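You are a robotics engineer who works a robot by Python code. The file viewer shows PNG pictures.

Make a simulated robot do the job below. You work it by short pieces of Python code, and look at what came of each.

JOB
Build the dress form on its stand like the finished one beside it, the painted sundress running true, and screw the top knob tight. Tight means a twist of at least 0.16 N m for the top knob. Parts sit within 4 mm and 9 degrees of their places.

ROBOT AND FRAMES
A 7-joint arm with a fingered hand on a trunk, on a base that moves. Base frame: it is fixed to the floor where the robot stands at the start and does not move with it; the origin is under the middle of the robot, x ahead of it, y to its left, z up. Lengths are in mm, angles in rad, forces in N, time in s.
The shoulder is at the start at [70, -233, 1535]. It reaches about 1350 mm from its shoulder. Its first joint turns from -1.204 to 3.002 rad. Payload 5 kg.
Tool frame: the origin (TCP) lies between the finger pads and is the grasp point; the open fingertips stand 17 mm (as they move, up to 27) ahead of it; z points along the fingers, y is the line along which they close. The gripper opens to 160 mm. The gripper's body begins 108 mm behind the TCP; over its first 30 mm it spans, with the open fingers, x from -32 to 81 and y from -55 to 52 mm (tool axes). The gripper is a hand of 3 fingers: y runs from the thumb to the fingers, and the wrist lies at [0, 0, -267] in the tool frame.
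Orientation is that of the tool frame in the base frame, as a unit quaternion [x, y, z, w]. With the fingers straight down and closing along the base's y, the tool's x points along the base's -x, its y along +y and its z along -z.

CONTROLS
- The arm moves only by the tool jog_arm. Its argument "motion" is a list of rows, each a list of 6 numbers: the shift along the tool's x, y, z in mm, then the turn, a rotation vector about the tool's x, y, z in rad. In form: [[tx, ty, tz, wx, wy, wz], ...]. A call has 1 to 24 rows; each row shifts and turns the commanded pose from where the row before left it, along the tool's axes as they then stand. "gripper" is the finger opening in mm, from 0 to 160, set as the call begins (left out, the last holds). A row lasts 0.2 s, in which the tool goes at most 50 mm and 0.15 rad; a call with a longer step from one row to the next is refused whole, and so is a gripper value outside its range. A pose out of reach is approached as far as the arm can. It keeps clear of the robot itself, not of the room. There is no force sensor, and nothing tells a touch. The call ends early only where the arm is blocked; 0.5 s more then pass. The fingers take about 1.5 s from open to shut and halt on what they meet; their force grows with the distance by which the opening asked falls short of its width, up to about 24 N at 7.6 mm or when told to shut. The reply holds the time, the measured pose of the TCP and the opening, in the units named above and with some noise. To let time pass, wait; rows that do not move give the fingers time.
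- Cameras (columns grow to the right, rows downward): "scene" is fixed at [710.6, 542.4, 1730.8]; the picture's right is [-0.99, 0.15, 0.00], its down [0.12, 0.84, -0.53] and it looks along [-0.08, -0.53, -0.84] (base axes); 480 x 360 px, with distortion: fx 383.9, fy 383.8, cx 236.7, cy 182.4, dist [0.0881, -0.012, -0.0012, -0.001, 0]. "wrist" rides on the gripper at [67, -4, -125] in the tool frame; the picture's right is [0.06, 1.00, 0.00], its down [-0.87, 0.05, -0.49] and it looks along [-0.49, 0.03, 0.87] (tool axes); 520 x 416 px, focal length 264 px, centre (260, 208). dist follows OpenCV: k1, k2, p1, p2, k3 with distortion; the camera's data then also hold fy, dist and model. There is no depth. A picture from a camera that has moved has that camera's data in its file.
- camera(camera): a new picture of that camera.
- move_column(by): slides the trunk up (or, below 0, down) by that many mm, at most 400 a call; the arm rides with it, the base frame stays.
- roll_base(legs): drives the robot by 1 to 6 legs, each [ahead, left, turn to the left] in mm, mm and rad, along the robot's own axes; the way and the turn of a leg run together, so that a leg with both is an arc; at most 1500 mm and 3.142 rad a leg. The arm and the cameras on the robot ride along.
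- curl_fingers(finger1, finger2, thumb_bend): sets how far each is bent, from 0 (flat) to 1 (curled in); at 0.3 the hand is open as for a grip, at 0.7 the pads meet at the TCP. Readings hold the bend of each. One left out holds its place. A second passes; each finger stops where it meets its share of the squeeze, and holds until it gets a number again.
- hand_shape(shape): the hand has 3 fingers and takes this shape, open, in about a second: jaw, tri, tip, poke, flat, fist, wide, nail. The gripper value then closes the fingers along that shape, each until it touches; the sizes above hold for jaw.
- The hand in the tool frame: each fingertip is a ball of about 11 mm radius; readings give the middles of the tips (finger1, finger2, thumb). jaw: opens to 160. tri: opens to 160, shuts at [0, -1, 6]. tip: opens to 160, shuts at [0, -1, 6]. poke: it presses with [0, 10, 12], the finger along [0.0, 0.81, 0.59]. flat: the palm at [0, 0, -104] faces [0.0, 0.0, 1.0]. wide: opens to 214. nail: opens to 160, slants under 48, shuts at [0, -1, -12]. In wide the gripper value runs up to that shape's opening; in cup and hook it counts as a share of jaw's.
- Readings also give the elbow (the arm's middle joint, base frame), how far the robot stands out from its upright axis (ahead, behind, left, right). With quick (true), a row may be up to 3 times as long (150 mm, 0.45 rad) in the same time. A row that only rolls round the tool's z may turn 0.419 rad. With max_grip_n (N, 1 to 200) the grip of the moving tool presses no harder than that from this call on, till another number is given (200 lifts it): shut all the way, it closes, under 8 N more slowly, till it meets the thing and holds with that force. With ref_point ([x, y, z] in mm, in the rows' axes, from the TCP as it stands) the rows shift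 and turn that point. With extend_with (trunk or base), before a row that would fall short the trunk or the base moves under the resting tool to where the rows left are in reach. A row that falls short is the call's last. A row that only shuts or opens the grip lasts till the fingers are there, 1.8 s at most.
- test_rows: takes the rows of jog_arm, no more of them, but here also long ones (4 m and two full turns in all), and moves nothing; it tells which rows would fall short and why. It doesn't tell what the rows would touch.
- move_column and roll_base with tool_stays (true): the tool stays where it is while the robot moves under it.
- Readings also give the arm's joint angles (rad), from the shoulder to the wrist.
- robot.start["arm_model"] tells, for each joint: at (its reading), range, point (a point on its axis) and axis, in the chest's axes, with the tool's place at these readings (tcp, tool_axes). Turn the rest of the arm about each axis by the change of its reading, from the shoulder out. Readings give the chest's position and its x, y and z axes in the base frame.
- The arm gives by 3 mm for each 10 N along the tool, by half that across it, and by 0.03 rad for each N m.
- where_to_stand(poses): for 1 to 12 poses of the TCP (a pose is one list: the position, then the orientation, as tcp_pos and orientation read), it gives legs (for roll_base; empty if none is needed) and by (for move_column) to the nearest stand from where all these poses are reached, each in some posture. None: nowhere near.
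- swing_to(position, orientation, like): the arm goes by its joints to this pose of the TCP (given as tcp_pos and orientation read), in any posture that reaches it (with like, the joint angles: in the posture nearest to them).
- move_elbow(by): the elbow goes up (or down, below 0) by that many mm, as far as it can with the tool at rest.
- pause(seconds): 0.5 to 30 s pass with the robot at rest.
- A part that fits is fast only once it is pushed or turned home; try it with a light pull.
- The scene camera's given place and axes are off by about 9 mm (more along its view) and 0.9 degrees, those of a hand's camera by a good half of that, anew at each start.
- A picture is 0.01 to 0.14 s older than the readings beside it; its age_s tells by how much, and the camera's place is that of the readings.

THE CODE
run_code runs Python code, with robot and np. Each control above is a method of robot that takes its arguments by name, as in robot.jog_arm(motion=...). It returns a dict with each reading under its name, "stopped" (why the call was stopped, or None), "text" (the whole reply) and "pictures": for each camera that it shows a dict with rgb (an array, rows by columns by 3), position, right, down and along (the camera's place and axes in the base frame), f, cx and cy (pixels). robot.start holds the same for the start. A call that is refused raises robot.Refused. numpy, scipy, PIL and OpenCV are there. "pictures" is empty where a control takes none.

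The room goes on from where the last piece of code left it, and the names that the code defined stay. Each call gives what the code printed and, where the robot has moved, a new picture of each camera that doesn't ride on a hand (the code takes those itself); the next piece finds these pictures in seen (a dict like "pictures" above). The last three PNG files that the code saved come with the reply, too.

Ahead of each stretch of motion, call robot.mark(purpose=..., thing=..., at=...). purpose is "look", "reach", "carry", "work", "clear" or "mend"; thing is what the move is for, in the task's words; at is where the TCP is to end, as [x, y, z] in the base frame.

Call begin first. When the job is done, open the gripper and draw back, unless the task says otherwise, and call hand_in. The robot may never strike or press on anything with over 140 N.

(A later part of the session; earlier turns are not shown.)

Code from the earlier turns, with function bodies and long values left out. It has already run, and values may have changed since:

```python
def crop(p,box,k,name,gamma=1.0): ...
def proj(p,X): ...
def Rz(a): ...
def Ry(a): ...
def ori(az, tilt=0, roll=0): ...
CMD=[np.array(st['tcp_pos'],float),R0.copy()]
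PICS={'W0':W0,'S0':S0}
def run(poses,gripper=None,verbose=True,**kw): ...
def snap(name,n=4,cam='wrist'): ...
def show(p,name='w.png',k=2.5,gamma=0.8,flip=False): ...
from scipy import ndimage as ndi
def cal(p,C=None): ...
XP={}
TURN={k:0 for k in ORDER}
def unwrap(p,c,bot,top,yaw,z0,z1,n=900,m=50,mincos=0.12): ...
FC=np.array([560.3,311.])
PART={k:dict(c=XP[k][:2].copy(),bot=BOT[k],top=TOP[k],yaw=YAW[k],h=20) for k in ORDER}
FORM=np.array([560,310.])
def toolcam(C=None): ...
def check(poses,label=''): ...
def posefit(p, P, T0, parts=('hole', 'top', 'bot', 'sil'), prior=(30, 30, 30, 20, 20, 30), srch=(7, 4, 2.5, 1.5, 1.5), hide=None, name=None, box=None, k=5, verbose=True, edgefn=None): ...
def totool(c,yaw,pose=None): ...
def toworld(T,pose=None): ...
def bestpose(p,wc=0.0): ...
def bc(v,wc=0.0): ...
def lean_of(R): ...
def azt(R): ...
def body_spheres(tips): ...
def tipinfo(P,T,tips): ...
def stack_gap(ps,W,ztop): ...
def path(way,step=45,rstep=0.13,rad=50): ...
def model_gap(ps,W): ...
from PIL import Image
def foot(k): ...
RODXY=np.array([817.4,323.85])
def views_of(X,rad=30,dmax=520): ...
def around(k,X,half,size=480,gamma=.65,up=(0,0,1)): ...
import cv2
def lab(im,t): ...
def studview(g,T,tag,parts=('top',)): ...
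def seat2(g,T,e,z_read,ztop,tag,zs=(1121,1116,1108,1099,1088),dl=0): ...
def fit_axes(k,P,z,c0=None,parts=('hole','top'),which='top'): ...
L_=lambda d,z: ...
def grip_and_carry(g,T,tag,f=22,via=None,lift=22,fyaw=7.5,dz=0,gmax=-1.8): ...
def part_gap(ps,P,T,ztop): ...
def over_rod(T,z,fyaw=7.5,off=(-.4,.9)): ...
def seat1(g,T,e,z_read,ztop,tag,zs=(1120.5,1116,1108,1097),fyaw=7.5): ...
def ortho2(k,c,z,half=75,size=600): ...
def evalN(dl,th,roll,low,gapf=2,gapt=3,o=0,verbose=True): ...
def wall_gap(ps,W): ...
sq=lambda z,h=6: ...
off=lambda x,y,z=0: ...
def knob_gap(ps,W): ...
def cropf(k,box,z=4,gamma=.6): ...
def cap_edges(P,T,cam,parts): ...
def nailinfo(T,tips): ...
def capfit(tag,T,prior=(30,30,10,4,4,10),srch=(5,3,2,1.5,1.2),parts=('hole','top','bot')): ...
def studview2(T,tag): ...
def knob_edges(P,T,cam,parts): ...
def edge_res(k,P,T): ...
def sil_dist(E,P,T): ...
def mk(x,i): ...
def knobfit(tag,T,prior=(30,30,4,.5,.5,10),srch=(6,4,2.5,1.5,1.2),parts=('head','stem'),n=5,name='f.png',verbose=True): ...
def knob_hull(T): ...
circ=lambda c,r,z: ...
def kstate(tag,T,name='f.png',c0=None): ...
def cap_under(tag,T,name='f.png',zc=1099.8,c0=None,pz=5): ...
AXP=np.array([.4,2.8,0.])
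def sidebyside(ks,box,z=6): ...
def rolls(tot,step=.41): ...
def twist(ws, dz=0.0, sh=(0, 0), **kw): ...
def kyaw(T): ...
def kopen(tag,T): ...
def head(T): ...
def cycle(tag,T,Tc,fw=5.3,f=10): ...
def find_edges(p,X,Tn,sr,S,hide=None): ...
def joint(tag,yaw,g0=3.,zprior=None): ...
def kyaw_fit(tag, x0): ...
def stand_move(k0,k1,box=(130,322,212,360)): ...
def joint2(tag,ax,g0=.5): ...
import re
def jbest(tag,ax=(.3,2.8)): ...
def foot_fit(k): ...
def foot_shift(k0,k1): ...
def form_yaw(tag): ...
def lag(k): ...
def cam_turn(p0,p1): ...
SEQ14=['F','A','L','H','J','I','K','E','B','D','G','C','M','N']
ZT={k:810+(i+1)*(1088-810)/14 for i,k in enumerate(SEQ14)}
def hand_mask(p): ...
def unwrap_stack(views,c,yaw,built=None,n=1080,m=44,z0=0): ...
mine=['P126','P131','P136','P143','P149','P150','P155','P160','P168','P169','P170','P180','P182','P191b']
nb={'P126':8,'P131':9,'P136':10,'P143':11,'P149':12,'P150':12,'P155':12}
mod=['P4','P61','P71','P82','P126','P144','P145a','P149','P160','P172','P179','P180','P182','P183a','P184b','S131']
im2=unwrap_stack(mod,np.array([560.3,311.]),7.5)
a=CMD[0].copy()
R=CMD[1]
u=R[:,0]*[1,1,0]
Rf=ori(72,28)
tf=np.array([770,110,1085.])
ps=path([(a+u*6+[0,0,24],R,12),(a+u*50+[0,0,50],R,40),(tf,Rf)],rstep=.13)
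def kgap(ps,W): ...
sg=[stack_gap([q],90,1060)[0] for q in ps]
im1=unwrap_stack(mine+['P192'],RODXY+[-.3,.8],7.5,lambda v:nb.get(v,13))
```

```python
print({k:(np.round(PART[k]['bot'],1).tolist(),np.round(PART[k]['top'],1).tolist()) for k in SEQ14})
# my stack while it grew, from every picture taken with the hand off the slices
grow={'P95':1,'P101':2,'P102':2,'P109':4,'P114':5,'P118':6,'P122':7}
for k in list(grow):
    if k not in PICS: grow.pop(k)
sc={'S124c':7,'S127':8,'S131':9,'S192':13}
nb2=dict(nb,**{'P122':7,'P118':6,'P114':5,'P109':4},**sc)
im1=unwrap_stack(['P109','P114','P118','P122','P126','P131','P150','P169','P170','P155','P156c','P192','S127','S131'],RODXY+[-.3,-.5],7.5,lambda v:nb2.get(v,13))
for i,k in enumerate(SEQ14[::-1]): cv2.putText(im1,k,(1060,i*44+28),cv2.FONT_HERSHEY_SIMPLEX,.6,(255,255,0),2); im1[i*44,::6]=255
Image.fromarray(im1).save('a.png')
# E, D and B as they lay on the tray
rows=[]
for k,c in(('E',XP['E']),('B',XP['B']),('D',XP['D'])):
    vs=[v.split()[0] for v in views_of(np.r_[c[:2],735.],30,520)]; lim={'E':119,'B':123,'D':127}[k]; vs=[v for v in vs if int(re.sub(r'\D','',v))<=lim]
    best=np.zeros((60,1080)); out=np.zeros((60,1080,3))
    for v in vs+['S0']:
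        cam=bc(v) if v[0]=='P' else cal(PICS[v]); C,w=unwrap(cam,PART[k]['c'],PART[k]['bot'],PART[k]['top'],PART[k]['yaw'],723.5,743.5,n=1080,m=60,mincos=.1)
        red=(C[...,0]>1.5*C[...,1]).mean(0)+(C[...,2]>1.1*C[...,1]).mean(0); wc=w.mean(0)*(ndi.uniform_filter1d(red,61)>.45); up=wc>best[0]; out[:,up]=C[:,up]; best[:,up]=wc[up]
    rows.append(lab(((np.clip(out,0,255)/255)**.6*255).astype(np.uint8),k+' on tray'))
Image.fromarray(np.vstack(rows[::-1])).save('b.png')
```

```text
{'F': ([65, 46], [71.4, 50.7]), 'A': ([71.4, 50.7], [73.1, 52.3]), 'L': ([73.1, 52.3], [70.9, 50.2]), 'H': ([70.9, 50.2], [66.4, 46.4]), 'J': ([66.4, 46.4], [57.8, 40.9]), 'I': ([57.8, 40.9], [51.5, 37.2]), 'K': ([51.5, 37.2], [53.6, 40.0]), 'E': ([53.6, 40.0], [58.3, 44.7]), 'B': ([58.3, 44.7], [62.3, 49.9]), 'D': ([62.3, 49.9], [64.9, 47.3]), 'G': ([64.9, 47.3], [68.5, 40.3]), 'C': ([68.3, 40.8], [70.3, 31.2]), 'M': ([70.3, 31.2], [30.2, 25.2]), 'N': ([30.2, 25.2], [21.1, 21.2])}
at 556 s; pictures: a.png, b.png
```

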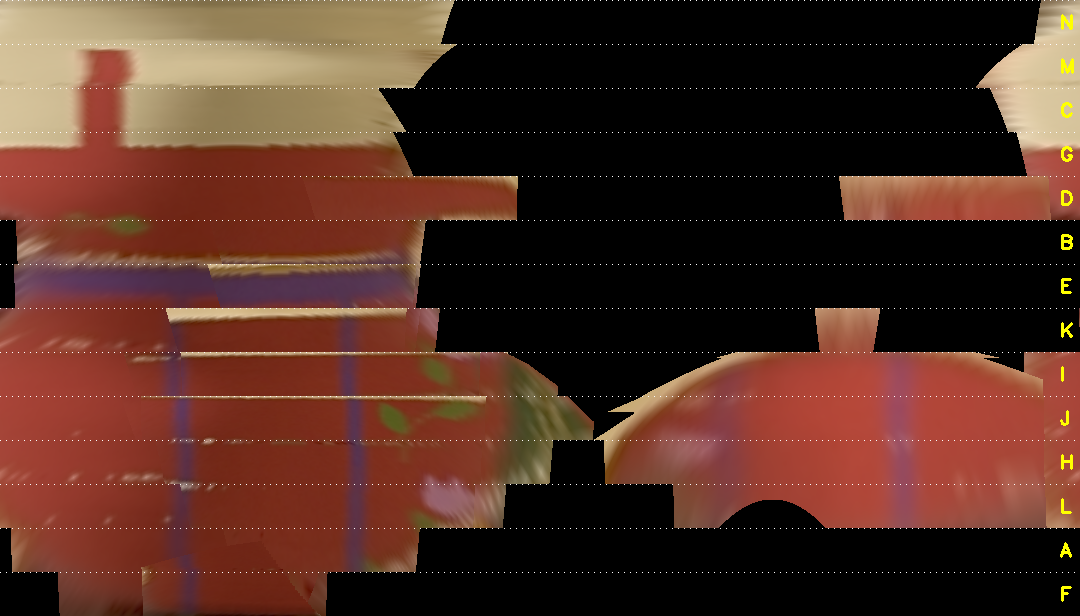

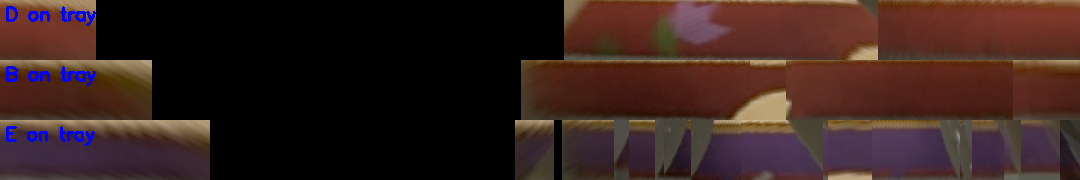

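```python
import inspect
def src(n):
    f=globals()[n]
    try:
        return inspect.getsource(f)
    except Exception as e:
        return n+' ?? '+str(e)
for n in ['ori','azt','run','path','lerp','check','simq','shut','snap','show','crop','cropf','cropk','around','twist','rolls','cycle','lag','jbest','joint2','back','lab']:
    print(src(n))
```

```text
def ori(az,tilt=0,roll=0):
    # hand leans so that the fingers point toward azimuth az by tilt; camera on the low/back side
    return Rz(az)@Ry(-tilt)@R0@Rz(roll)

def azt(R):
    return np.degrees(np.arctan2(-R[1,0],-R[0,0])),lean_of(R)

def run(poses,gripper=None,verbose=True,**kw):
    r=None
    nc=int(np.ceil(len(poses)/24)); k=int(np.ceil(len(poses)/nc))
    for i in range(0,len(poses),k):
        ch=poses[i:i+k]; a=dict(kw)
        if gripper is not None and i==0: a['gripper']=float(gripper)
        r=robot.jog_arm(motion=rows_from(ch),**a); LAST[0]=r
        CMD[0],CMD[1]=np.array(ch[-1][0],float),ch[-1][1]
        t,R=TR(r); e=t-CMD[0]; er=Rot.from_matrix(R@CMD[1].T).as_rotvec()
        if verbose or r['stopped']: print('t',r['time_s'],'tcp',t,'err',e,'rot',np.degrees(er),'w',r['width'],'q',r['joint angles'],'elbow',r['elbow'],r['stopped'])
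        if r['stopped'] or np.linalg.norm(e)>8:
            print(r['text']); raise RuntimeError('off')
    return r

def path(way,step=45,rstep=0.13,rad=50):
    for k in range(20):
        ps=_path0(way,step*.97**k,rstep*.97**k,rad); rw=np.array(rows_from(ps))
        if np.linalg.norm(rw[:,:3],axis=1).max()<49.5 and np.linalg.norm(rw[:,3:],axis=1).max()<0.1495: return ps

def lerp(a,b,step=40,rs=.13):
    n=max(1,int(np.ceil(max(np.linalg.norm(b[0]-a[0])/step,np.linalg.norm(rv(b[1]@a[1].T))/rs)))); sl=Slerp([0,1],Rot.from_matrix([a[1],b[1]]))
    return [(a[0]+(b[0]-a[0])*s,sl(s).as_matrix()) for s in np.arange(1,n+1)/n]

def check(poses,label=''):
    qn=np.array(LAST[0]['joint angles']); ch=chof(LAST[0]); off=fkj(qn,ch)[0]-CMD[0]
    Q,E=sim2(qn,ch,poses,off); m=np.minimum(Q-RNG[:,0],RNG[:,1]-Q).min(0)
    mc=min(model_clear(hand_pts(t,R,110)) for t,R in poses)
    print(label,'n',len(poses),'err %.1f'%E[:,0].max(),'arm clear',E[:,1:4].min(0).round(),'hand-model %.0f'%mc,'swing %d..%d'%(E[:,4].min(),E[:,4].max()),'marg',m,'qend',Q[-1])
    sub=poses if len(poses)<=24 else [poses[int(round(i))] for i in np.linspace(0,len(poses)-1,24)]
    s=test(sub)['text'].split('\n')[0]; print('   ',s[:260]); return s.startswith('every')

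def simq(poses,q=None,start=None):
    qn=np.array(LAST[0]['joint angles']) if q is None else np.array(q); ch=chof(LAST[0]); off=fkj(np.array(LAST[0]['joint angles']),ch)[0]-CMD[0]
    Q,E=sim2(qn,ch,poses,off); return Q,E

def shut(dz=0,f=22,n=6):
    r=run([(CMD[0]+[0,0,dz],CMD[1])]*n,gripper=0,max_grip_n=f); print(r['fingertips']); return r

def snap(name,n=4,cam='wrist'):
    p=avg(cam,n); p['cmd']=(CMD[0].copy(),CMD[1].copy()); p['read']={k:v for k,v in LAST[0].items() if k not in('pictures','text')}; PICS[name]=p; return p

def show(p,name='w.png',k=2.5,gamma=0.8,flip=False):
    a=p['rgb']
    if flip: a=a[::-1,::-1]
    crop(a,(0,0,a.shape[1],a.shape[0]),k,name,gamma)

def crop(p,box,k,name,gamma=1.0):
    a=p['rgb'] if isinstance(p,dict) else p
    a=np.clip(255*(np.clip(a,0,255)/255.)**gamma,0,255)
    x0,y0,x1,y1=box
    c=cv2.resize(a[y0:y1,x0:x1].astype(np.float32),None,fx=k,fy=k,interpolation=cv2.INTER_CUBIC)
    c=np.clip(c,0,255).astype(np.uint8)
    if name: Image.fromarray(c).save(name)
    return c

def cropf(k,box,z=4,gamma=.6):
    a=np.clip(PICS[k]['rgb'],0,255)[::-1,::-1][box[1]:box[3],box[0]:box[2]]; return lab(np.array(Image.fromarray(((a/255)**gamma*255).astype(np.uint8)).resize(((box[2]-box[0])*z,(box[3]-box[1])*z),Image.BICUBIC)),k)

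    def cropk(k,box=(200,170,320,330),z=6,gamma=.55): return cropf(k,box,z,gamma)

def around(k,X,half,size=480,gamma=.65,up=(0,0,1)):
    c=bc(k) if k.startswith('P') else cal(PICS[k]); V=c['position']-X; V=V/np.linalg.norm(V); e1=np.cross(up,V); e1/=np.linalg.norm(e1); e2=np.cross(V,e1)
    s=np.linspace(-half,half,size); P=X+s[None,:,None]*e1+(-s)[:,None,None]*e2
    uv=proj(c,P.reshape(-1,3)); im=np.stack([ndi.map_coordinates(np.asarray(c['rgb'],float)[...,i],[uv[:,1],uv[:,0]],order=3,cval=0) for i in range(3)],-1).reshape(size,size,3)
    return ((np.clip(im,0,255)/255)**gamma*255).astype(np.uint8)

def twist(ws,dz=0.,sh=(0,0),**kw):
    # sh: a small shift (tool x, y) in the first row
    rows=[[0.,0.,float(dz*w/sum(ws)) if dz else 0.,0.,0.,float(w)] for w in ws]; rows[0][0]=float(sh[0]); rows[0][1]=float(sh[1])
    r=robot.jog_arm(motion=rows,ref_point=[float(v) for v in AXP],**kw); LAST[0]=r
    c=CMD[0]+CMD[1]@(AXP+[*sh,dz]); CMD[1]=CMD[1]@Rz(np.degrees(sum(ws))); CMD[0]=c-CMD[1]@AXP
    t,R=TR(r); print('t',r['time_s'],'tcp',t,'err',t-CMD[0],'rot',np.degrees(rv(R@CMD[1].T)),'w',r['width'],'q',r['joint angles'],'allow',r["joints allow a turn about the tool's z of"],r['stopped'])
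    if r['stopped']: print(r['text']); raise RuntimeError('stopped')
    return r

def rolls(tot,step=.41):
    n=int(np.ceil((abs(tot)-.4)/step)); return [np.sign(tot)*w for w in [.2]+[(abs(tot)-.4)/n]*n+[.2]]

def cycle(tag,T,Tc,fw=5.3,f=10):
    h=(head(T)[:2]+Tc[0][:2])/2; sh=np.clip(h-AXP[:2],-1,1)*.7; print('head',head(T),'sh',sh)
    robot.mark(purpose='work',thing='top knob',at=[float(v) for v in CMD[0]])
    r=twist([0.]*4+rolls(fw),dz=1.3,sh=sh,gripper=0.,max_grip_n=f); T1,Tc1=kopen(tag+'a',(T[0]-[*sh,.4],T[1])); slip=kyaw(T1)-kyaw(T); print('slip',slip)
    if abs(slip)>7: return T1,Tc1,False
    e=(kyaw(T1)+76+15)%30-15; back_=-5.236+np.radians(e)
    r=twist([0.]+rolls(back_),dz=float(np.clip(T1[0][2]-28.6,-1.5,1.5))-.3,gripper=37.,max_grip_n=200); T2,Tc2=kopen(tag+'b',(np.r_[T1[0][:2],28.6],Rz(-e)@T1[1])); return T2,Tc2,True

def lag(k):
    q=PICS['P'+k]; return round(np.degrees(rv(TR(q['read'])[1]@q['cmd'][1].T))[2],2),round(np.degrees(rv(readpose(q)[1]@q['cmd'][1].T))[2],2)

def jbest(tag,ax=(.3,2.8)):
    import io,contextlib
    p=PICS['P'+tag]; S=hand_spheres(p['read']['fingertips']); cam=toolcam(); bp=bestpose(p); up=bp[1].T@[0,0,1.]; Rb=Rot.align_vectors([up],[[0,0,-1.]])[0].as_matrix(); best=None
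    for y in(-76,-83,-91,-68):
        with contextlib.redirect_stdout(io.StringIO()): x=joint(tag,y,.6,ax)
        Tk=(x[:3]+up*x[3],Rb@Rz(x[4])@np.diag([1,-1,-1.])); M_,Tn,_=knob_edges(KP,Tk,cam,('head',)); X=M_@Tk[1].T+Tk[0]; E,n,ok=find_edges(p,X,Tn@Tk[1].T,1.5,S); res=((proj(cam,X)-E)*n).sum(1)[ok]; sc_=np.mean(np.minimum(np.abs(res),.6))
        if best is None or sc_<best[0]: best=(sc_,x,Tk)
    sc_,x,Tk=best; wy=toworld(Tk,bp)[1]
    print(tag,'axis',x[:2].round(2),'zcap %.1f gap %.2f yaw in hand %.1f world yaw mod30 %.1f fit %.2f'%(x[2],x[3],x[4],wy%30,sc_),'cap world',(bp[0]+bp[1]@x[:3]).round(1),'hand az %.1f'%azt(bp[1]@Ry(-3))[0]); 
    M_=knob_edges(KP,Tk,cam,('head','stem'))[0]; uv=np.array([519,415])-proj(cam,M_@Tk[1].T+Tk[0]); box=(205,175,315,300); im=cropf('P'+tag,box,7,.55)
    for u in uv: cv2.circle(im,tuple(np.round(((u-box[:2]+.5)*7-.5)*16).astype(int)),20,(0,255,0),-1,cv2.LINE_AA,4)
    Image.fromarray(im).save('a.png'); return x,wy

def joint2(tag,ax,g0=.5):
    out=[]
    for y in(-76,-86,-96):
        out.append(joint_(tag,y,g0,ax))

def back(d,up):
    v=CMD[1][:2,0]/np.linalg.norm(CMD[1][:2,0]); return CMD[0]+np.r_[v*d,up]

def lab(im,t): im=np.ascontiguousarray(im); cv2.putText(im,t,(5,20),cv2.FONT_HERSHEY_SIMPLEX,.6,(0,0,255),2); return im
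at 556 s; pictures: none, as the robot has not moved
```

```python
show(PICS['P192'],'w.png',2.5,.6,flip=True)
show(PICS['S192'],'s.png',2.5,.7)
```

```text
at 556 s; pictures: w.png, s.png
```

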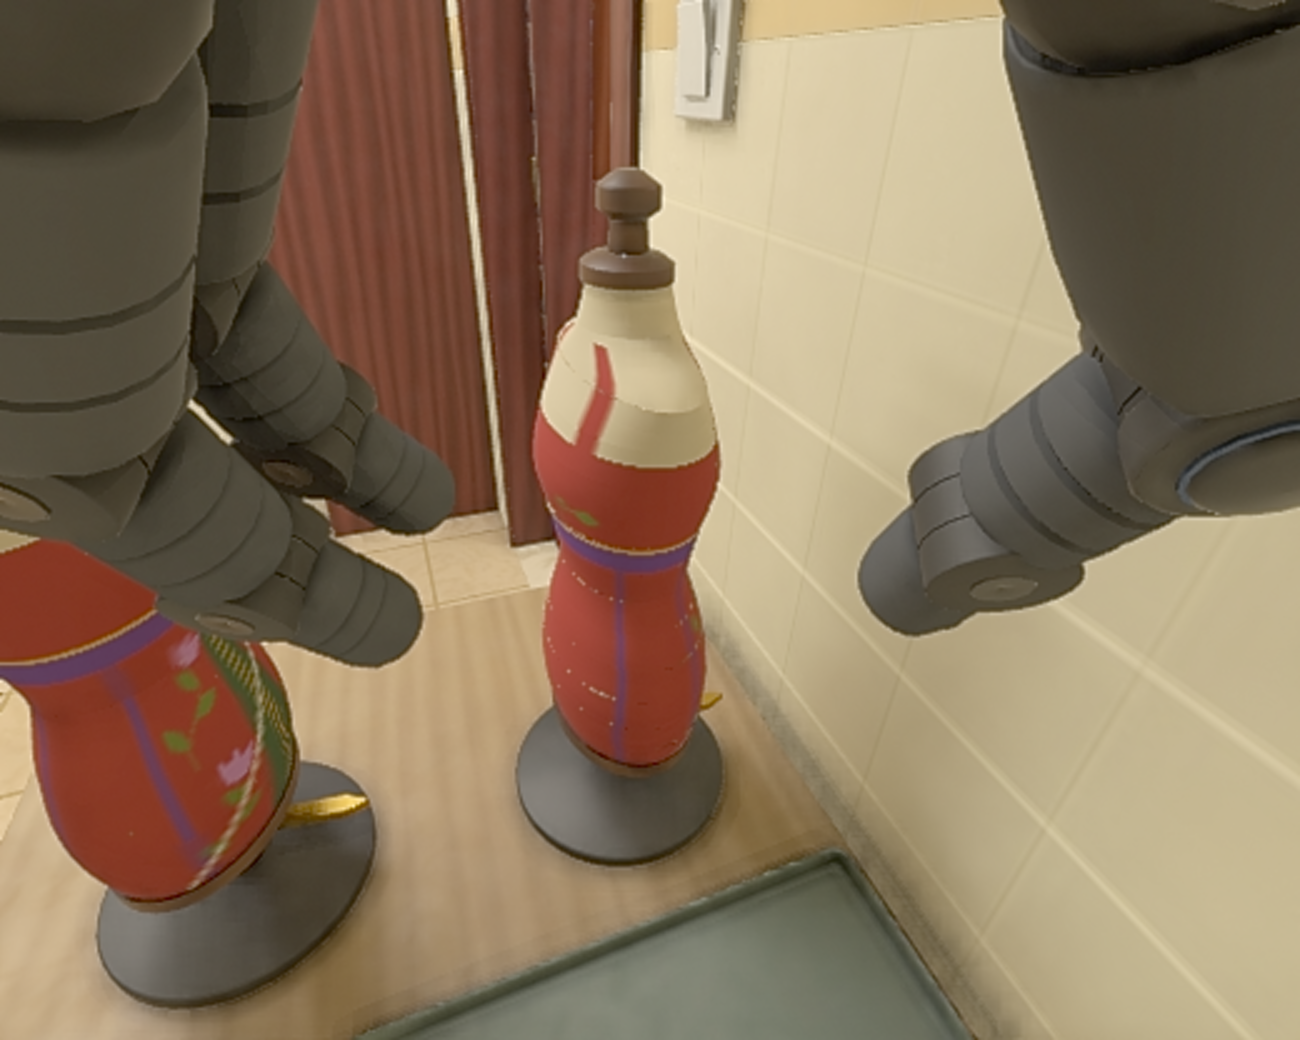

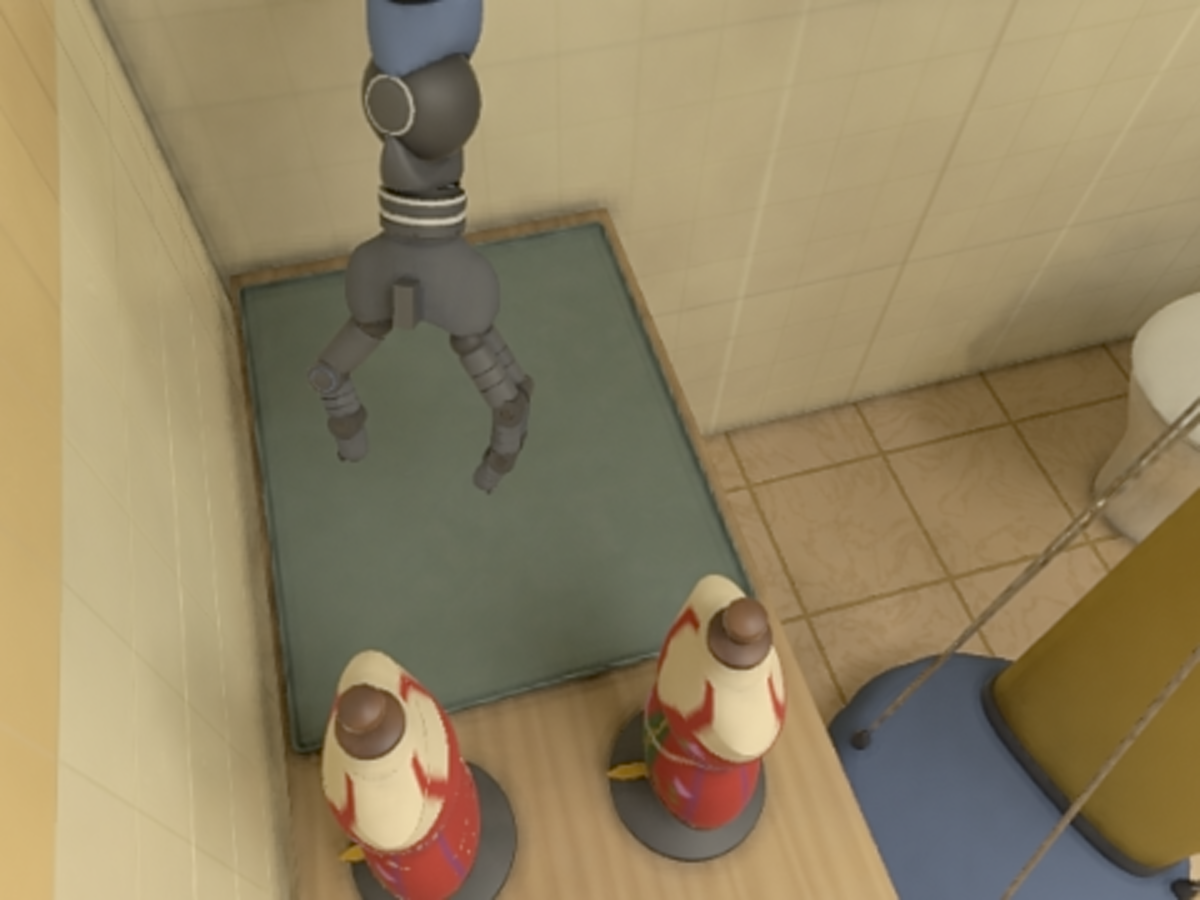

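```python
print(type(mine),type(mod), getattr(mine,'shape',None), getattr(mod,'shape',None))
try:
    Image.fromarray(np.vstack([lab(mod.copy(),'model')[:44*9],np.zeros((8,mod.shape[1],3),np.uint8),lab(mine.copy(),'mine')[:44*9]])).save('a.png')
except Exception as e: print(e, mine, mod)
print(views_of(np.r_[RODXY,955],30,420))
print(views_of(np.r_[FORM,955],30,520))
```

```text
<class 'list'> <class 'list'> None None
OpenCV(4.12.0) :-1: error: (-5:Bad argument) in function 'putText'
> Overload resolution failed:
>  - img data type = <U5 is not supported
>  - Expected Ptr<cv::UMat> for argument 'img'
 ['P126', 'P131', 'P136', 'P143', 'P149', 'P150', 'P155', 'P160', 'P168', 'P169', 'P170', 'P180', 'P182', 'P191b'] ['P4', 'P61', 'P71', 'P82', 'P126', 'P144', 'P145a', 'P149', 'P160', 'P172', 'P179', 'P180', 'P182', 'P183a', 'P184b', 'S131']
['P6 az-143 el19 d387 h0.0', 'P13 az-95 el42 d314 h0.0', 'P16 az-91 el68 d289 h0.0', 'P17 az-90 el67 d275 h0.0', 'P18 az-91 el55 d196 h0.0', 'P25 az-144 el86 d297 h0.0', 'P26 az-155 el86 d274 h0.0', 'P27 az-151 el86 d268 h0.0', 'P28 az-118 el81 d180 h0.0', 'P29 az-119 el76 d108 h0.0', 'P35 az-117 el66 d273 h0.0', 'P61 az-79 el69 d301 h0.0', 'P62 az-80 el66 d264 h0.0', 'P63 az-80 el42 d152 h0.0', 'P71 az-80 el69 d314 h0.0', 'P72 az-79 el64 d261 h0.0', 'P82 az-69 el69 d315 h0.0', 'P83a az-71 el65 d262 h0.0', 'P95 az-73 el70 d319 h0.0', 'P96a az-72 el66 d264 h0.0', 'P101 az-74 el69 d315 h0.0', 'P102 az-74 el69 d295 h0.0', 'P103a az-74 el66 d263 h0.0', 'P103b az-74 el20 d115 h0.0', 'P107 az-74 el70 d314 h0.0', 'P108a az-76 el66 d262 h0.0', 'P108b az-75 el29 d124 h0.0', 'P109 az-77 el26 d190 h0.0', 'P111c az-75 el69 d314 h0.0', 'P112 az-75 el69 d299 h0.0', 'P113a az-75 el66 d263 h0.0', 'P113b az-76 el36 d136 h0.0', 'P114 az-77 el31 d201 h0.0',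 'P116c az-81 el69 d315 h0.0', 'P117a az-81 el66 d266 h0.0', 'P117b az-81 el42 d148 h0.0', 'P118 az-82 el35 d212 h0.0', 'P120c az-77 el70 d313 h0.0', 'P121a az-77 el66 d262 h0.0', 'P121b az-77 el47 d162 h0.0', 'P122 az-79 el39 d224 h0.0', 'P124c az-76 el70 d316 h0.0', 'P125a az-75 el65 d265 h0.0', 'P125x az-75 el65 d265 h0.0', 'P125b az-76 el49 d176 h0.0', 'P126 az-77 el41 d237 h0.0', 'P128c az-64 el76 d314 h0.0', 'P129 az-65 el75 d296 h0.0', 'P130a az-64 el74 d262 h0.0', 'P130b az-64 el67 d191 h0.0', 'P131 az-67 el55 d263 h0.0', 'P131z az-67 el55 d263 h0.0', 'P133c az-168 el79 d316 h0.0', 'P134 az-167 el78 d296 h0.0', 'P135a az-166 el76 d261 h0.0', 'P135b az-166 el73 d204 h0.0', 'P136 az-169 el62 d263 h0.0', 'P140c az-165 el78 d317 h0.0', 'P141 az-166 el78 d295 h0.0', 'P142a az-166 el76 d263 h0.0', 'P142b az-165 el74 d225 h0.0', 'P143 az-169 el63 d281 h0.0', 'P146 az-71 el78 d315 h0.0', 'P147 az-74 el78 d296 h0.0', 'P148 az-73 el75 d243 h0.0', 'P149 az-78 el64 d288 h0.0', 'P157 az-74 el78 d314 h0.0', 'P158 az-76 el77 d294 h0.0', 'P159 az-75 el76 d263 h0.0', 'P160 az-80 el66 d304 h0.0', 'P165 az-168 el75 d297 h0.0', 'P166 az-167 el74 d278 h0.0', 'P167 az-169 el73 d265 h0.0', 'P168 az-170 el67 d312 h0.0', 'P172 az68 el78 d324 h0.0', 'P173 az69 el78 d317 h0.0', 'P174 az69 el78 d313 h0.0', 'P175 az69 el78 d309 h0.0', 'P176 az69 el78 d306 h0.0', 'P177 az69 el78 d305 h0.0', 'P179 az107 el78 d304 h0.0', 'P180 az80 el78 d306 h0.0', 'P181 az121 el78 d304 h0.0', 'P182 az62 el78 d305 h0.0', 'P183a az116 el78 d303 h0.0', 'P183b az66 el78 d304 h0.0', 'P184a az119 el78 d303 h0.0', 'P184b az62 el78 d303 h0.0', 'P185a az-13 el78 d303 h0.0', 'P185b az-89 el78 d303 h0.0', 'P185c az-164 el77 d303 h0.0', 'P185d az119 el77 d304 h0.0', 'P186 az-105 el78 d302 h0.0', 'P187 az-103 el78 d300 h0.0',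 'P188 az-115 el78 d300 h0.0', 'P189 az-128 el78 d301 h0.0', 'P190 az-141 el78 d301 h0.0', 'P191a az-141 el78 d301 h0.0', 'P191b az-142 el78 d301 h0.0', 'P192 az-103 el32 d390 h0.0']
['P4 az-135 el-13 d343 h0.0', 'P13 az-42 el33 d384 h0.0', 'P61 az-18 el44 d405 h0.0', 'P71 az-19 el45 d415 h0.0', 'P82 az-16 el43 d426 h0.0', 'P83a az-16 el38 d388 h0.0', 'P95 az-17 el44 d425 h0.0', 'P96a az-16 el38 d387 h0.0', 'P101 az-17 el44 d422 h0.0', 'P102 az-17 el42 d407 h0.0', 'P103a az-16 el39 d384 h0.0', 'P107 az-17 el44 d420 h0.0', 'P111c az-17 el44 d420 h0.0', 'P112 az-17 el43 d408 h0.0', 'P113a az-17 el39 d382 h0.0', 'P116c az-18 el45 d413 h0.0', 'P120c az-17 el45 d417 h0.0', 'P121a az-17 el39 d380 h0.0', 'P124c az-17 el45 d420 h0.0', 'P125a az-18 el38 d384 h0.0', 'P125x az-18 el38 d384 h0.0', 'P128c az-10 el46 d424 h0.0', 'P129 az-10 el44 d410 h0.0', 'P130a az-9 el40 d386 h0.0', 'P131 az-21 el32 d402 h0.0', 'P131z az-21 el32 d402 h0.0', 'P146 az-9 el47 d417 h0.0', 'P147 az-8 el46 d400 h0.0', 'P149 az-20 el40 d398 h0.0', 'P157 az-9 el47 d414 h0.0', 'P158 az-9 el46 d398 h0.0', 'P160 az-21 el43 d407 h0.0', 'P172 az14 el47 d430 h0.0', 'P173 az14 el47 d424 h0.0', 'P174 az14 el46 d421 h0.0', 'P175 az14 el46 d418 h0.0', 'P176 az14 el46 d415 h0.0', 'P177 az14 el46 d415 h0.0', 'P180 az15 el47 d409 h0.0', 'P182 az13 el45 d419 h0.0', 'P183b az14 el45 d416 h0.0', 'P184b az13 el45 d418 h0.0', 'P185a az0 el43 d433 h0.0', 'P192 az-59 el30 d412 h0.0']
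at 556 s; pictures: none, as the robot has not moved
```

```python
def builtof(v):
    n=int(''.join(ch for ch in v if ch.isdigit()))
    for lim,k in ((119,'K'),(122,'E'),(127,'B'),(132,'D'),(137,'G'),(144,'C'),(150,'M')):
        if n<lim: return SEQ14.index(k)
    return 13
um=unwrap_stack(mod+['P192'],FORM,7.5)
uo=unwrap_stack(['P122']+mine+['P192'],RODXY,7.5,built=lambda v:{'P122':7,'P126':8,'P131':9,'P136':10,'P143':11,'P149':12,'P150':12,'P155':12}.get(v,13))
Image.fromarray(np.vstack([lab(um.copy(),'model')[44*2:44*10],np.zeros((8,um.shape[1],3),np.uint8),lab(uo.copy(),'mine')[44*2:44*10]])).resize((1500,990),Image.BICUBIC).save('a.png')
```

```text
at 556 s; pictures: a.png
```

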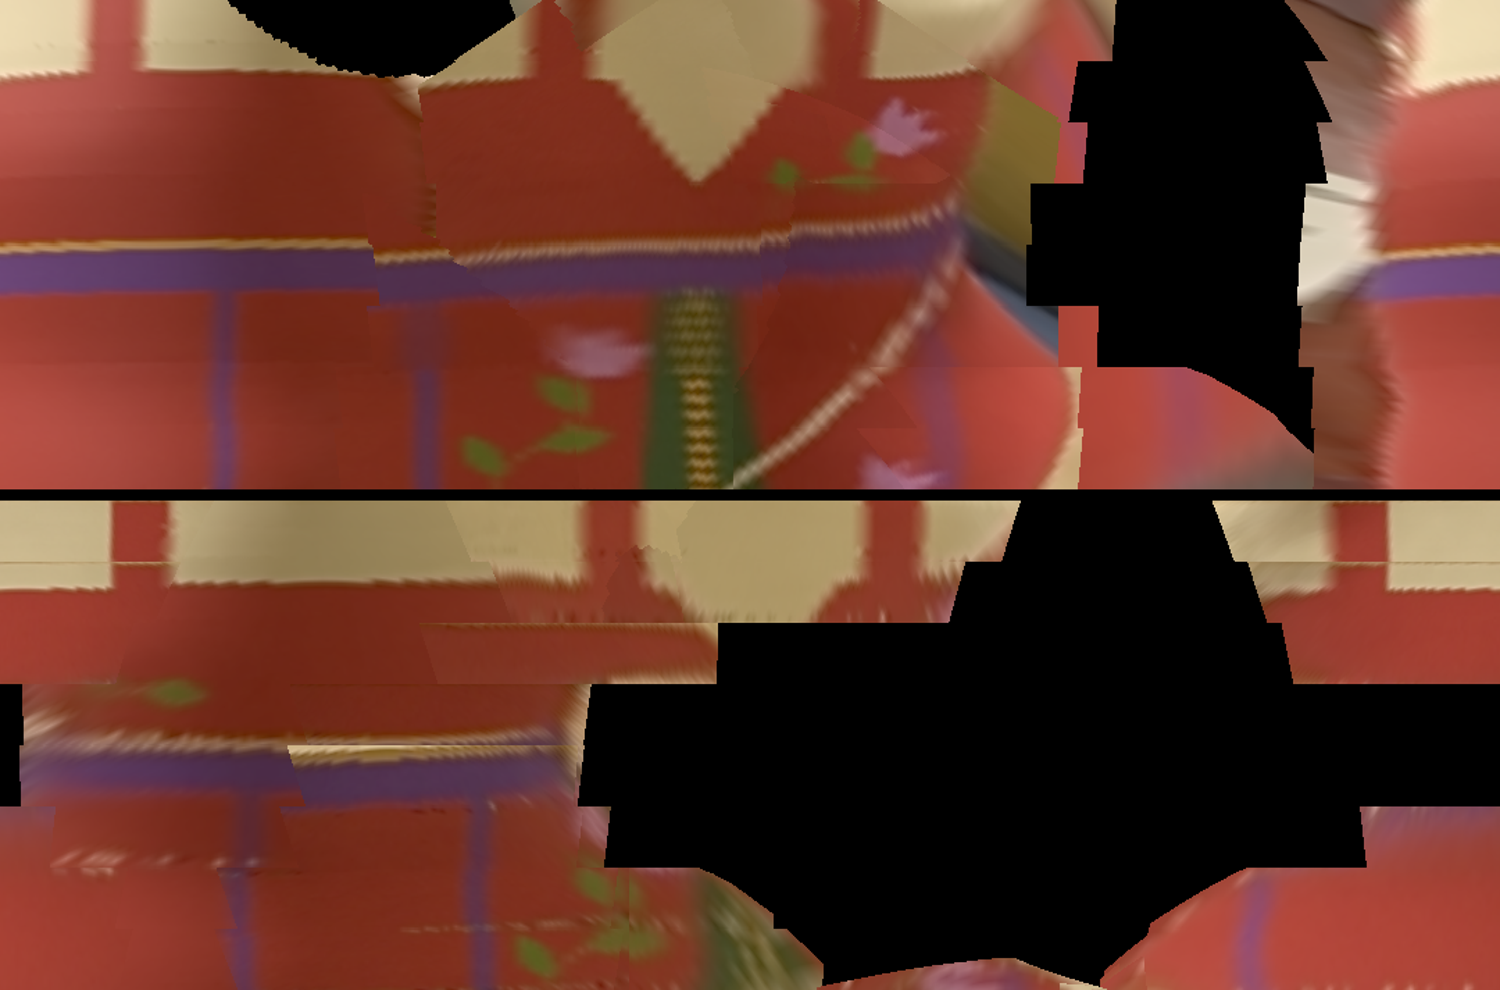

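```python
X=np.r_[RODXY,960]
ims=[lab(around(k,X,70,560,.6),k) for k in ('P192','P122')]
Xm=np.r_[FORM,960]
ims2=[lab(around(k,Xm,70,560,.6),k) for k in ('P192','P131')]
Image.fromarray(np.vstack([np.hstack(ims),np.hstack(ims2)])).save('a.png')
print(TURN)
print(views_of(np.r_[PART['E']['c'],733],40,520))
```

```text
{'F': 180, 'A': 180, 'L': 180, 'H': 180, 'J': 0, 'I': 0, 'K': 180, 'E': 0, 'B': 0, 'D': 0, 'G': 0, 'C': 0, 'M': 0, 'N': 0}
['P1 az-172 el59 d341 h0.0', 'P2 az-174 el33 d460 h0.0', 'P3 az156 el35 d433 h0.0', 'P5 az176 el51 d451 h0.0', 'P7 az123 el32 d352 h0.0', 'P8 az123 el32 d352 h0.0', 'P21 az77 el33 d311 h0.0', 'P22 az77 el24 d284 h0.0', 'P23 az77 el23 d285 h0.0', 'P24 az77 el34 d314 h0.0', 'P49 az154 el23 d403 h0.0', 'P50 az154 el23 d403 h0.0', 'P66 az147 el41 d227 h0.0', 'P67 az148 el34 d207 h0.0', 'P68 az148 el35 d207 h0.0', 'P69 az149 el41 d226 h0.0', 'P70 az148 el41 d226 h0.0', 'P86 az91 el20 d451 h0.0', 'P87a az91 el15 d436 h0.0', 'P87b az91 el15 d436 h0.0', 'P87c az92 el20 d444 h0.0', 'P88 az92 el20 d444 h0.0', 'P89 az105 el17 d390 h0.0', 'P90 az105 el17 d390 h0.0', 'P92 az104 el18 d384 h0.0', 'P93 az104 el18 d384 h0.0', 'P94 az104 el24 d396 h0.0', 'P98 az59 el34 d206 h0.0', 'P100b az58 el43 d230 h0.0', 'P116a az127 el13 d513 h0.0', 'P116b az127 el13 d513 h0.0', 'P119 az-78 el55 d185 h0.0', 'P120a az-77 el50 d157 h0.0', 'P120b az-77 el50 d157 h0.0', 'P123 az-80 el33 d278 h0.0', 'P124a az-81 el27 d265 h0.0', 'P124b az-81 el26 d264 h0.0', 'P132 az-171 el28 d360 h0.0', 'P137 az-131 el34 d306 h0.0', 'P138 az-131 el29 d287 h0.0', 'P139 az-134 el28 d275 h0.0', 'P140b az-134 el28 d275 h0.0']
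at 556 s; pictures: a.png
```

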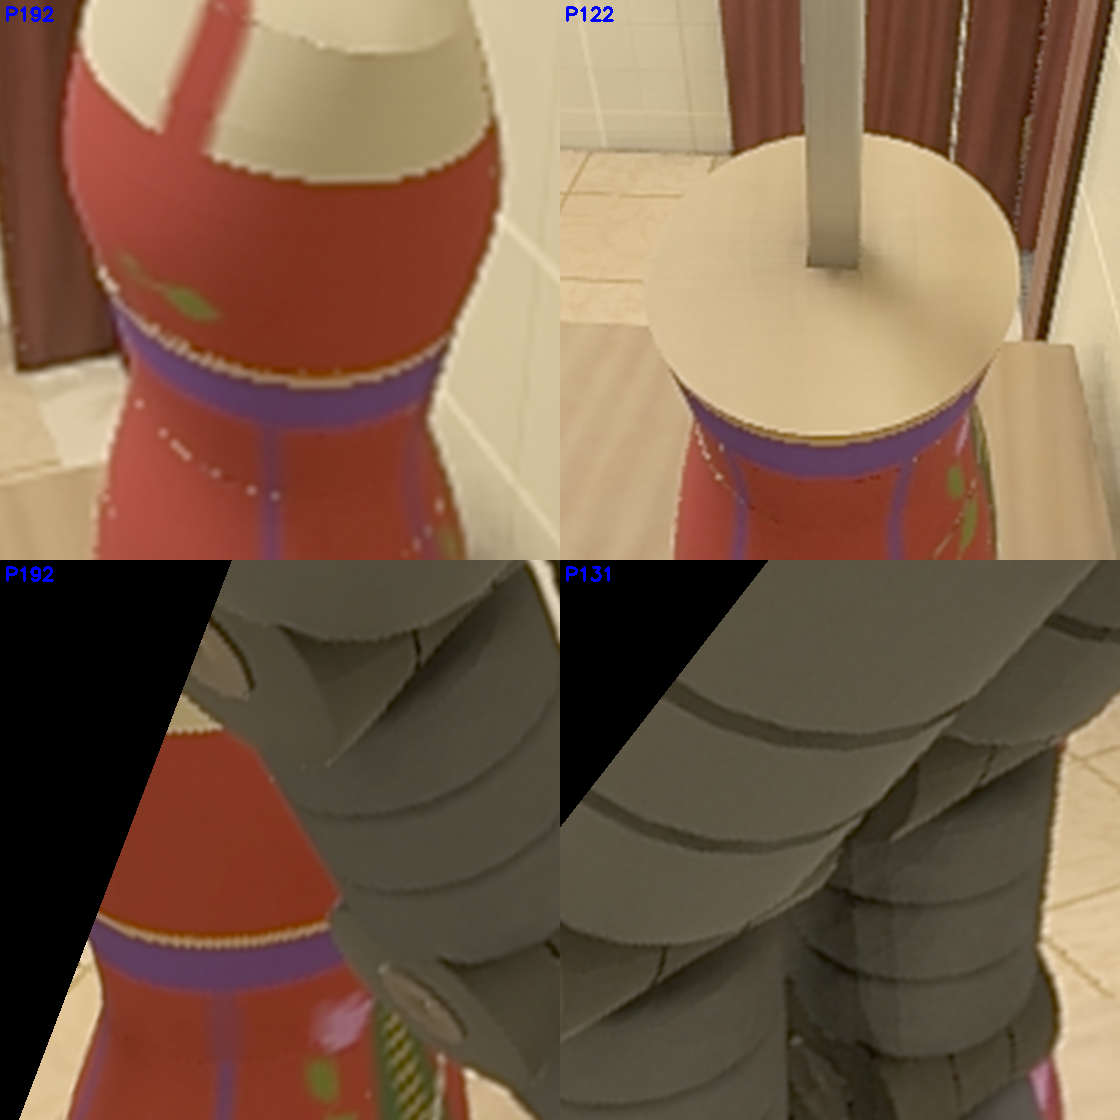

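```python
ks=[k for k in PICS if k.startswith('P') and 122<int(''.join(c for c in k if c.isdigit()))<144]
for k in ks:
    p=PICS[k]; rd=p['read']; print(k,rd['time_s'],rd['tcp_pos'],np.round(azt(p['cmd'][1]),1),rd['width'],rd['fingertips'])
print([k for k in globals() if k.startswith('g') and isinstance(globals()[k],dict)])
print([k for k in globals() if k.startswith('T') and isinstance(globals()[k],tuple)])
```

```text
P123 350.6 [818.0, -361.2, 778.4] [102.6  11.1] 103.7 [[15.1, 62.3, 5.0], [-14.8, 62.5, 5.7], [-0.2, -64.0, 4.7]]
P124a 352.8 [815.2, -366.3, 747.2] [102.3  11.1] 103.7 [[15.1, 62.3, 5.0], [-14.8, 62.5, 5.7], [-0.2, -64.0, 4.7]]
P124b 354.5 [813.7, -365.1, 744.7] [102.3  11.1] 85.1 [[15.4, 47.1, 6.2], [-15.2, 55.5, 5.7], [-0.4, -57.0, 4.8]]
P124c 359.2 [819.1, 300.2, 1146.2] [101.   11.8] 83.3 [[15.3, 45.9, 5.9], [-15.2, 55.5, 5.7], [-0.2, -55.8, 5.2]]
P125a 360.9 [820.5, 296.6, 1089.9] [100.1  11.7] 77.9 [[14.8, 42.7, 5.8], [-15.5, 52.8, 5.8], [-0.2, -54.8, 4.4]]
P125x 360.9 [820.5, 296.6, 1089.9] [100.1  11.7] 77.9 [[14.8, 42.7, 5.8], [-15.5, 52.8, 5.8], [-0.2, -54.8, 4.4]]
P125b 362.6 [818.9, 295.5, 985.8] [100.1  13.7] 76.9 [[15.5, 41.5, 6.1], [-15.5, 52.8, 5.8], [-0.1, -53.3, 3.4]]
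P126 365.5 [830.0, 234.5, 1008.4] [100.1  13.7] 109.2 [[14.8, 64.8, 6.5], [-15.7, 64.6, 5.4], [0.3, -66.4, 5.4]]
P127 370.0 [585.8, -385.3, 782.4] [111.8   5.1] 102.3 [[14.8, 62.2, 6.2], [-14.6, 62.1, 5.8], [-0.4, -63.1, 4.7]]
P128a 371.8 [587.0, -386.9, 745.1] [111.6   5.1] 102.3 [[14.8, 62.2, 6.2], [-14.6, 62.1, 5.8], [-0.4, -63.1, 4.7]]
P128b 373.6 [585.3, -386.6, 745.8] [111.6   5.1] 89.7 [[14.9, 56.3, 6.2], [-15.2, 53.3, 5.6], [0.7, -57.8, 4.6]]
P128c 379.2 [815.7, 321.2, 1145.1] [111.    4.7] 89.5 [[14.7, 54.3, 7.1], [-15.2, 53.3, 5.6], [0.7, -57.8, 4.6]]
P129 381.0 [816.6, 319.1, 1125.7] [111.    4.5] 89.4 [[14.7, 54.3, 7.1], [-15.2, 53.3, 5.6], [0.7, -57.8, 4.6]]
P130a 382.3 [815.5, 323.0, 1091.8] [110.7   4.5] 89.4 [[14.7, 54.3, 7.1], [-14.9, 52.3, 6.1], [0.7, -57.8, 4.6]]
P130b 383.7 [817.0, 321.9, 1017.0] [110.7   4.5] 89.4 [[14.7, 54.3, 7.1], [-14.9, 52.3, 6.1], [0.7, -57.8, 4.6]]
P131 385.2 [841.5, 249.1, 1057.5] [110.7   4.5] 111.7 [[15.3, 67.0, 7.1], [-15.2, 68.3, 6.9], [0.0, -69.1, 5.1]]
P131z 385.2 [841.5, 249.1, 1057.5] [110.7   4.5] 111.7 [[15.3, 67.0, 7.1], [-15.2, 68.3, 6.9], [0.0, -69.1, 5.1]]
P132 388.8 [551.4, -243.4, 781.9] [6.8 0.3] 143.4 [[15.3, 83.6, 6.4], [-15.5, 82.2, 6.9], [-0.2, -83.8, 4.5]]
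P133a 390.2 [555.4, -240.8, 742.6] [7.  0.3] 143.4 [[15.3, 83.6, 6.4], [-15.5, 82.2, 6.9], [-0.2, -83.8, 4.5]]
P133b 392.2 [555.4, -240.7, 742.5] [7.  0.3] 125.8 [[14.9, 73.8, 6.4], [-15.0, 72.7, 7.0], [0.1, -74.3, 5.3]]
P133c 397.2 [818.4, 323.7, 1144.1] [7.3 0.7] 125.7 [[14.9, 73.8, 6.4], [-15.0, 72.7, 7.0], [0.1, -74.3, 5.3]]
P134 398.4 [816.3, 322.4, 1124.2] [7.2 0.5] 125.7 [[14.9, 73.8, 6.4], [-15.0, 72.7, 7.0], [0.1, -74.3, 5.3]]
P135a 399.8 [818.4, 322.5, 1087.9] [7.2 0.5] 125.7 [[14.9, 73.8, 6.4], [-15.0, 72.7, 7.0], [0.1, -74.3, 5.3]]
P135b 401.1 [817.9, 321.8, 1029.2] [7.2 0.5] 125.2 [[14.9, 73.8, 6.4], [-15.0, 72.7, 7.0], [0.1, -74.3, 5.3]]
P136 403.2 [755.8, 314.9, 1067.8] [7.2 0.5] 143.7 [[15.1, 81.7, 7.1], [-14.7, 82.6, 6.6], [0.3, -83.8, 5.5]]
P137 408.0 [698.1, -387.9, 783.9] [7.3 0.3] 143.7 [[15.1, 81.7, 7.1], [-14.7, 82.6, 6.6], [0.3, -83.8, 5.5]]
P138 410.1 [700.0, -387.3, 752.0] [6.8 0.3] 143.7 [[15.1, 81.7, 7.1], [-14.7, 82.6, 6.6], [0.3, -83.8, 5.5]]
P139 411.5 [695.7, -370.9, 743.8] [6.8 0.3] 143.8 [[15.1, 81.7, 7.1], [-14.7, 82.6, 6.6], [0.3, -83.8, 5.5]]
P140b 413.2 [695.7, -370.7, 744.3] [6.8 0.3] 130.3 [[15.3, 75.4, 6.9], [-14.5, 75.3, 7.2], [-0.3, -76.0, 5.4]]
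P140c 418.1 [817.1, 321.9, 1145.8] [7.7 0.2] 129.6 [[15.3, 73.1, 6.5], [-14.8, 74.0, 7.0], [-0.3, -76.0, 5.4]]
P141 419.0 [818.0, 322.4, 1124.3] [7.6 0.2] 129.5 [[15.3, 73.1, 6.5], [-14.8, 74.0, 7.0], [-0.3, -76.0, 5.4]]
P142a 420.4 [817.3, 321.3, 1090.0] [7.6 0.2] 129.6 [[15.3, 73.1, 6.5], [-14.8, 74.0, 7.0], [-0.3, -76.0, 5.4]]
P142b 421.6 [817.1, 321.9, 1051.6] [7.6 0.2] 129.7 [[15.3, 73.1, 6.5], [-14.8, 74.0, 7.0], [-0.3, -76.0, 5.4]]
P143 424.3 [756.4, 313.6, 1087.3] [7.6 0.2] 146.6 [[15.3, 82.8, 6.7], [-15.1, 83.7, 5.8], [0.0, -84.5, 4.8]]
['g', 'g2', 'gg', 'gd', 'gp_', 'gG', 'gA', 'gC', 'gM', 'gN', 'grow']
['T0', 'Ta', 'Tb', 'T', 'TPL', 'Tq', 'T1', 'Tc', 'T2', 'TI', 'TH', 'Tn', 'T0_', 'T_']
at 556 s; pictures: none, as the robot has not moved
```

```python
import io,contextlib
def refit(k,P,T,parts=('top',)):
    p=PICS[k]
    T=posefit(p,P,T,parts=parts,prior=(30,30,10,4,4,10),srch=(6,4,2.5,1.5,1.5),verbose=False)
    rd=p['read']; print(k,rd['time_s'],'T',T[0].round(1),'world',[np.round(a,1) for a in toworld(T,bestpose(p))],tipinfo(P,T,rd['fingertips'])); return T
for name,seq in (('B',['P124a','P124b','P124c','P125a','P125b']),('D',['P128a','P128b','P128c','P129','P130a','P130b']),('G',['P133a','P133b','P133c','P134','P135a','P135b'])):
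    P=PART[name]; T=totool([*P['c'],743.5],P['yaw'],bestpose(PICS[seq[0]]))
    for i,k in enumerate(seq): T=refit(k,P,T,('top','hole') if i<3 else ('top',))
```

```text
P124a 352.8 T [-20.2  -3.    7. ] world [array([ 813.6, -344. ,  743.4]), np.float64(9.0), array([ 0.1, -0.3])] h17.1 gap10.6 h21.9 gap4.7 h17.2 gap1.9
P124b 354.5 T [-21.4  -1.9   6.2] world [array([ 811.1, -342.7,  743.3]), np.float64(8.8), array([-0. , -0.2])] h14.4 gap-3.1 h20.7 gap-3.4 h16.1 gap-3.2
P124c 359.2 T [-22.8  -2.    6.4] world [array([ 816.2,  324.1, 1144.3]), np.float64(8.2), array([-0.4, -0.1])] h14.7 gap-3.3 h21.3 gap-3.1 h14.6 gap-3.8
P125a 360.9 T [-25.3  -2.7   2.2] world [array([ 818.7,  321.8, 1092.8]), np.float64(10.4), array([0.9, 0.5])] h9.2 gap-3.1 h15.7 gap-3.9 h11.4 gap-4.5
P125b 362.6 T [-24.5  -3.5  -0.1] world [array([818.8, 319.7, 991.1]), np.float64(10.3), array([ 1.3, -1.3])] h6.6 gap-3.1 h13.6 gap-2.7 h10.4 gap-6.6
P128a 371.8 T [-1.  -0.2  1.9] world [array([ 586.3, -385. ,  743.4]), np.float64(7.5), array([-0.1, -0.5])] h16.3 gap2.7 h18.9 gap5.3 h15.4 gap2.1
P128b 373.6 T [-1.  -0.9  2. ] world [array([ 586. , -384.4,  743.5]), np.float64(7.9), array([-0. , -0.5])] h16.1 gap-2.4 h19.0 gap-2.4 h15.7 gap-3.6
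P128c 379.2 T [-1.3 -1.2  2.8] world [array([ 816.5,  322.5, 1142.4]), np.float64(7.5), array([0.5, 0.2])] h15.7 gap-4.1 h19.4 gap-2.2 h16.9 gap-3.6
P129 381.0 T [-1.4 -1.2  2.7] world [array([ 816.8,  321.4, 1123.4]), np.float64(7.6), array([0.2, 0.1])] h15.5 gap-4.0 h19.3 gap-2.2 h16.9 gap-3.6
P130a 382.3 T [-1.5 -1.4  2.8] world [array([ 816.6,  324.7, 1089.4]), np.float64(7.8), array([ 0.1, -0.4])] h15.9 gap-3.8 h18.9 gap-3.1 h16.7 gap-3.8
P130b 383.7 T [-1.5 -1.4  2.9] world [array([ 817.6,  323.7, 1014. ]), np.float64(7.9), array([ 0.1, -0.6])] h16.1 gap-3.7 h19.0 gap-3.1 h16.7 gap-3.8
P133a 390.2 T [0.5 2.2 0.9] world [array([ 553.6, -239.7,  742. ]), np.float64(7.0), array([-0.6, -0.2])] h14.9 gap5.3 h13.9 gap4.6 h16.3 gap5.9
P133b 392.2 T [0.6 2.  0.8] world [array([ 553.5, -239.9,  742.1]), np.float64(7.0), array([-0.5, -0.2])] h14.6 gap-3.7 h13.6 gap-4.0 h15.4 gap-3.5
P133c 397.2 T [0.4 2.2 1. ] world [array([ 817.3,  325.8, 1143.1]), np.float64(7.5), array([0.3, 0.1])] h14.7 gap-3.8 h13.8 gap-4.2 h15.8 gap-3.4
P134 398.4 T [0.4 2.2 1.1] world [array([ 815.7,  324.2, 1122.5]), np.float64(7.5), array([0.2, 0.2])] h14.8 gap-3.8 h13.9 gap-4.2 h15.8 gap-3.4
P135a 399.8 T [0.4 2.2 1.1] world [array([ 817.4,  324.5, 1086.6]), np.float64(7.5), array([-0.4,  0.1])] h15.0 gap-3.9 h13.9 gap-4.3 h15.8 gap-3.4
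P135b 401.1 T [0.4 2.2 1.1] world [array([ 817.8,  324.1, 1028. ]), np.float64(7.4), array([-0.6,  0. ])] h15.1 gap-3.8 h13.8 gap-4.3 h15.7 gap-3.4
at 556 s; pictures: none, as the robot has not moved
```

```python
for t_ in('190','191a','191b'):
    x,wy=jbest(t_); p=PICS['P'+t_]; print(p['cmd'][0]+p['cmd'][1]@AXP, azt(p['cmd'][1]@Ry(-3)), lean_of(p['cmd'][1]), p['cmd'][1][:,2], p['read']['joint angles'], p['read']['width'])
for t_ in('182','183b','184b','180'):
    p=PICS['P'+t_]; print(t_,p['cmd'][0]+p['cmd'][1]@AXP, azt(p['cmd'][1]@Ry(-3)),p['read']['tcp_pos'],p['read']['joint angles'])
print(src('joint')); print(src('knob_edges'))
```

```text
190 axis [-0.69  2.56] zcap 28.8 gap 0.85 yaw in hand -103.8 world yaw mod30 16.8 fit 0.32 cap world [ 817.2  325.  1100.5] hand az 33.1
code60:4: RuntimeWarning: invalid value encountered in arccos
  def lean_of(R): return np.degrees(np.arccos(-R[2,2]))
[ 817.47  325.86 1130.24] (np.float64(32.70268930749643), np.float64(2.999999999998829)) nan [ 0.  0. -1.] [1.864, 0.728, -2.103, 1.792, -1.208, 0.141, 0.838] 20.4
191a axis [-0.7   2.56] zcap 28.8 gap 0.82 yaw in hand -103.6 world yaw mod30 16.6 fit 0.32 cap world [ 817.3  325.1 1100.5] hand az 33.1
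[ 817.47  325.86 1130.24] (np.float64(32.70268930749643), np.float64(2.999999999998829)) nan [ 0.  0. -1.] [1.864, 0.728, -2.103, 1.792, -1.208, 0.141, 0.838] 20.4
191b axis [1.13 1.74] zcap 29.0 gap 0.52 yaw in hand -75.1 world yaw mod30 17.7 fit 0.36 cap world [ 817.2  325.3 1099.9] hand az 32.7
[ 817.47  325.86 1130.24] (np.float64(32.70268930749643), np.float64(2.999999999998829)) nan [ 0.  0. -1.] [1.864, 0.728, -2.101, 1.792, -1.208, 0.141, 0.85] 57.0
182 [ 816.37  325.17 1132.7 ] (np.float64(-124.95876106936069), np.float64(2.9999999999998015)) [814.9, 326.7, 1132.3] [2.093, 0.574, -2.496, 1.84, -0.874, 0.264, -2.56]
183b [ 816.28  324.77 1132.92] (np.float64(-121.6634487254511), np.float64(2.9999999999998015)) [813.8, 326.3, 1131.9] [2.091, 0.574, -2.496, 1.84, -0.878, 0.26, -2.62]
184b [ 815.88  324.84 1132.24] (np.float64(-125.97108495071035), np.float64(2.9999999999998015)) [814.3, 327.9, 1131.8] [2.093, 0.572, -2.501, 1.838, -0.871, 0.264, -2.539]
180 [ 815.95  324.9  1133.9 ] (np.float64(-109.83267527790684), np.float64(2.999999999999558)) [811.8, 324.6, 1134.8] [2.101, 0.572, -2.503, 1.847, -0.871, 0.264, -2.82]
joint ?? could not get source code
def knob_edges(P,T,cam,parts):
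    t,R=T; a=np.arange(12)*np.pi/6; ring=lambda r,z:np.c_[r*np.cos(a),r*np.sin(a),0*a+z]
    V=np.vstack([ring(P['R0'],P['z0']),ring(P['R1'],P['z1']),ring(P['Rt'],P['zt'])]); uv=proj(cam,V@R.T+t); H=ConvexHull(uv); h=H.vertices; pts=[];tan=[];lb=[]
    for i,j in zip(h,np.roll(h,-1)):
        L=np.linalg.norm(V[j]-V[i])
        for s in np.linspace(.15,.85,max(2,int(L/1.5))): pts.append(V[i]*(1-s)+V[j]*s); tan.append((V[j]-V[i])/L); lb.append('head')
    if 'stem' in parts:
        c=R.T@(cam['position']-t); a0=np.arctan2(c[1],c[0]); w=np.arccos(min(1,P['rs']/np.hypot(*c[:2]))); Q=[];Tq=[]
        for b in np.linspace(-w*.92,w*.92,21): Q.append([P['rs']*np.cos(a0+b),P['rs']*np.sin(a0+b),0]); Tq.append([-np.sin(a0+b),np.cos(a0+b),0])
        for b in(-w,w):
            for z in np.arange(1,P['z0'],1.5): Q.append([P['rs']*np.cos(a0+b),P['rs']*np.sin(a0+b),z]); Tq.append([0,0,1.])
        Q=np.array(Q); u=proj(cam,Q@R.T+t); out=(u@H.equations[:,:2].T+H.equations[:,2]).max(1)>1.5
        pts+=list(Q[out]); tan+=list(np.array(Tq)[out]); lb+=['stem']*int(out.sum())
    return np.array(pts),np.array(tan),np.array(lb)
at 556 s; pictures: a.png
```

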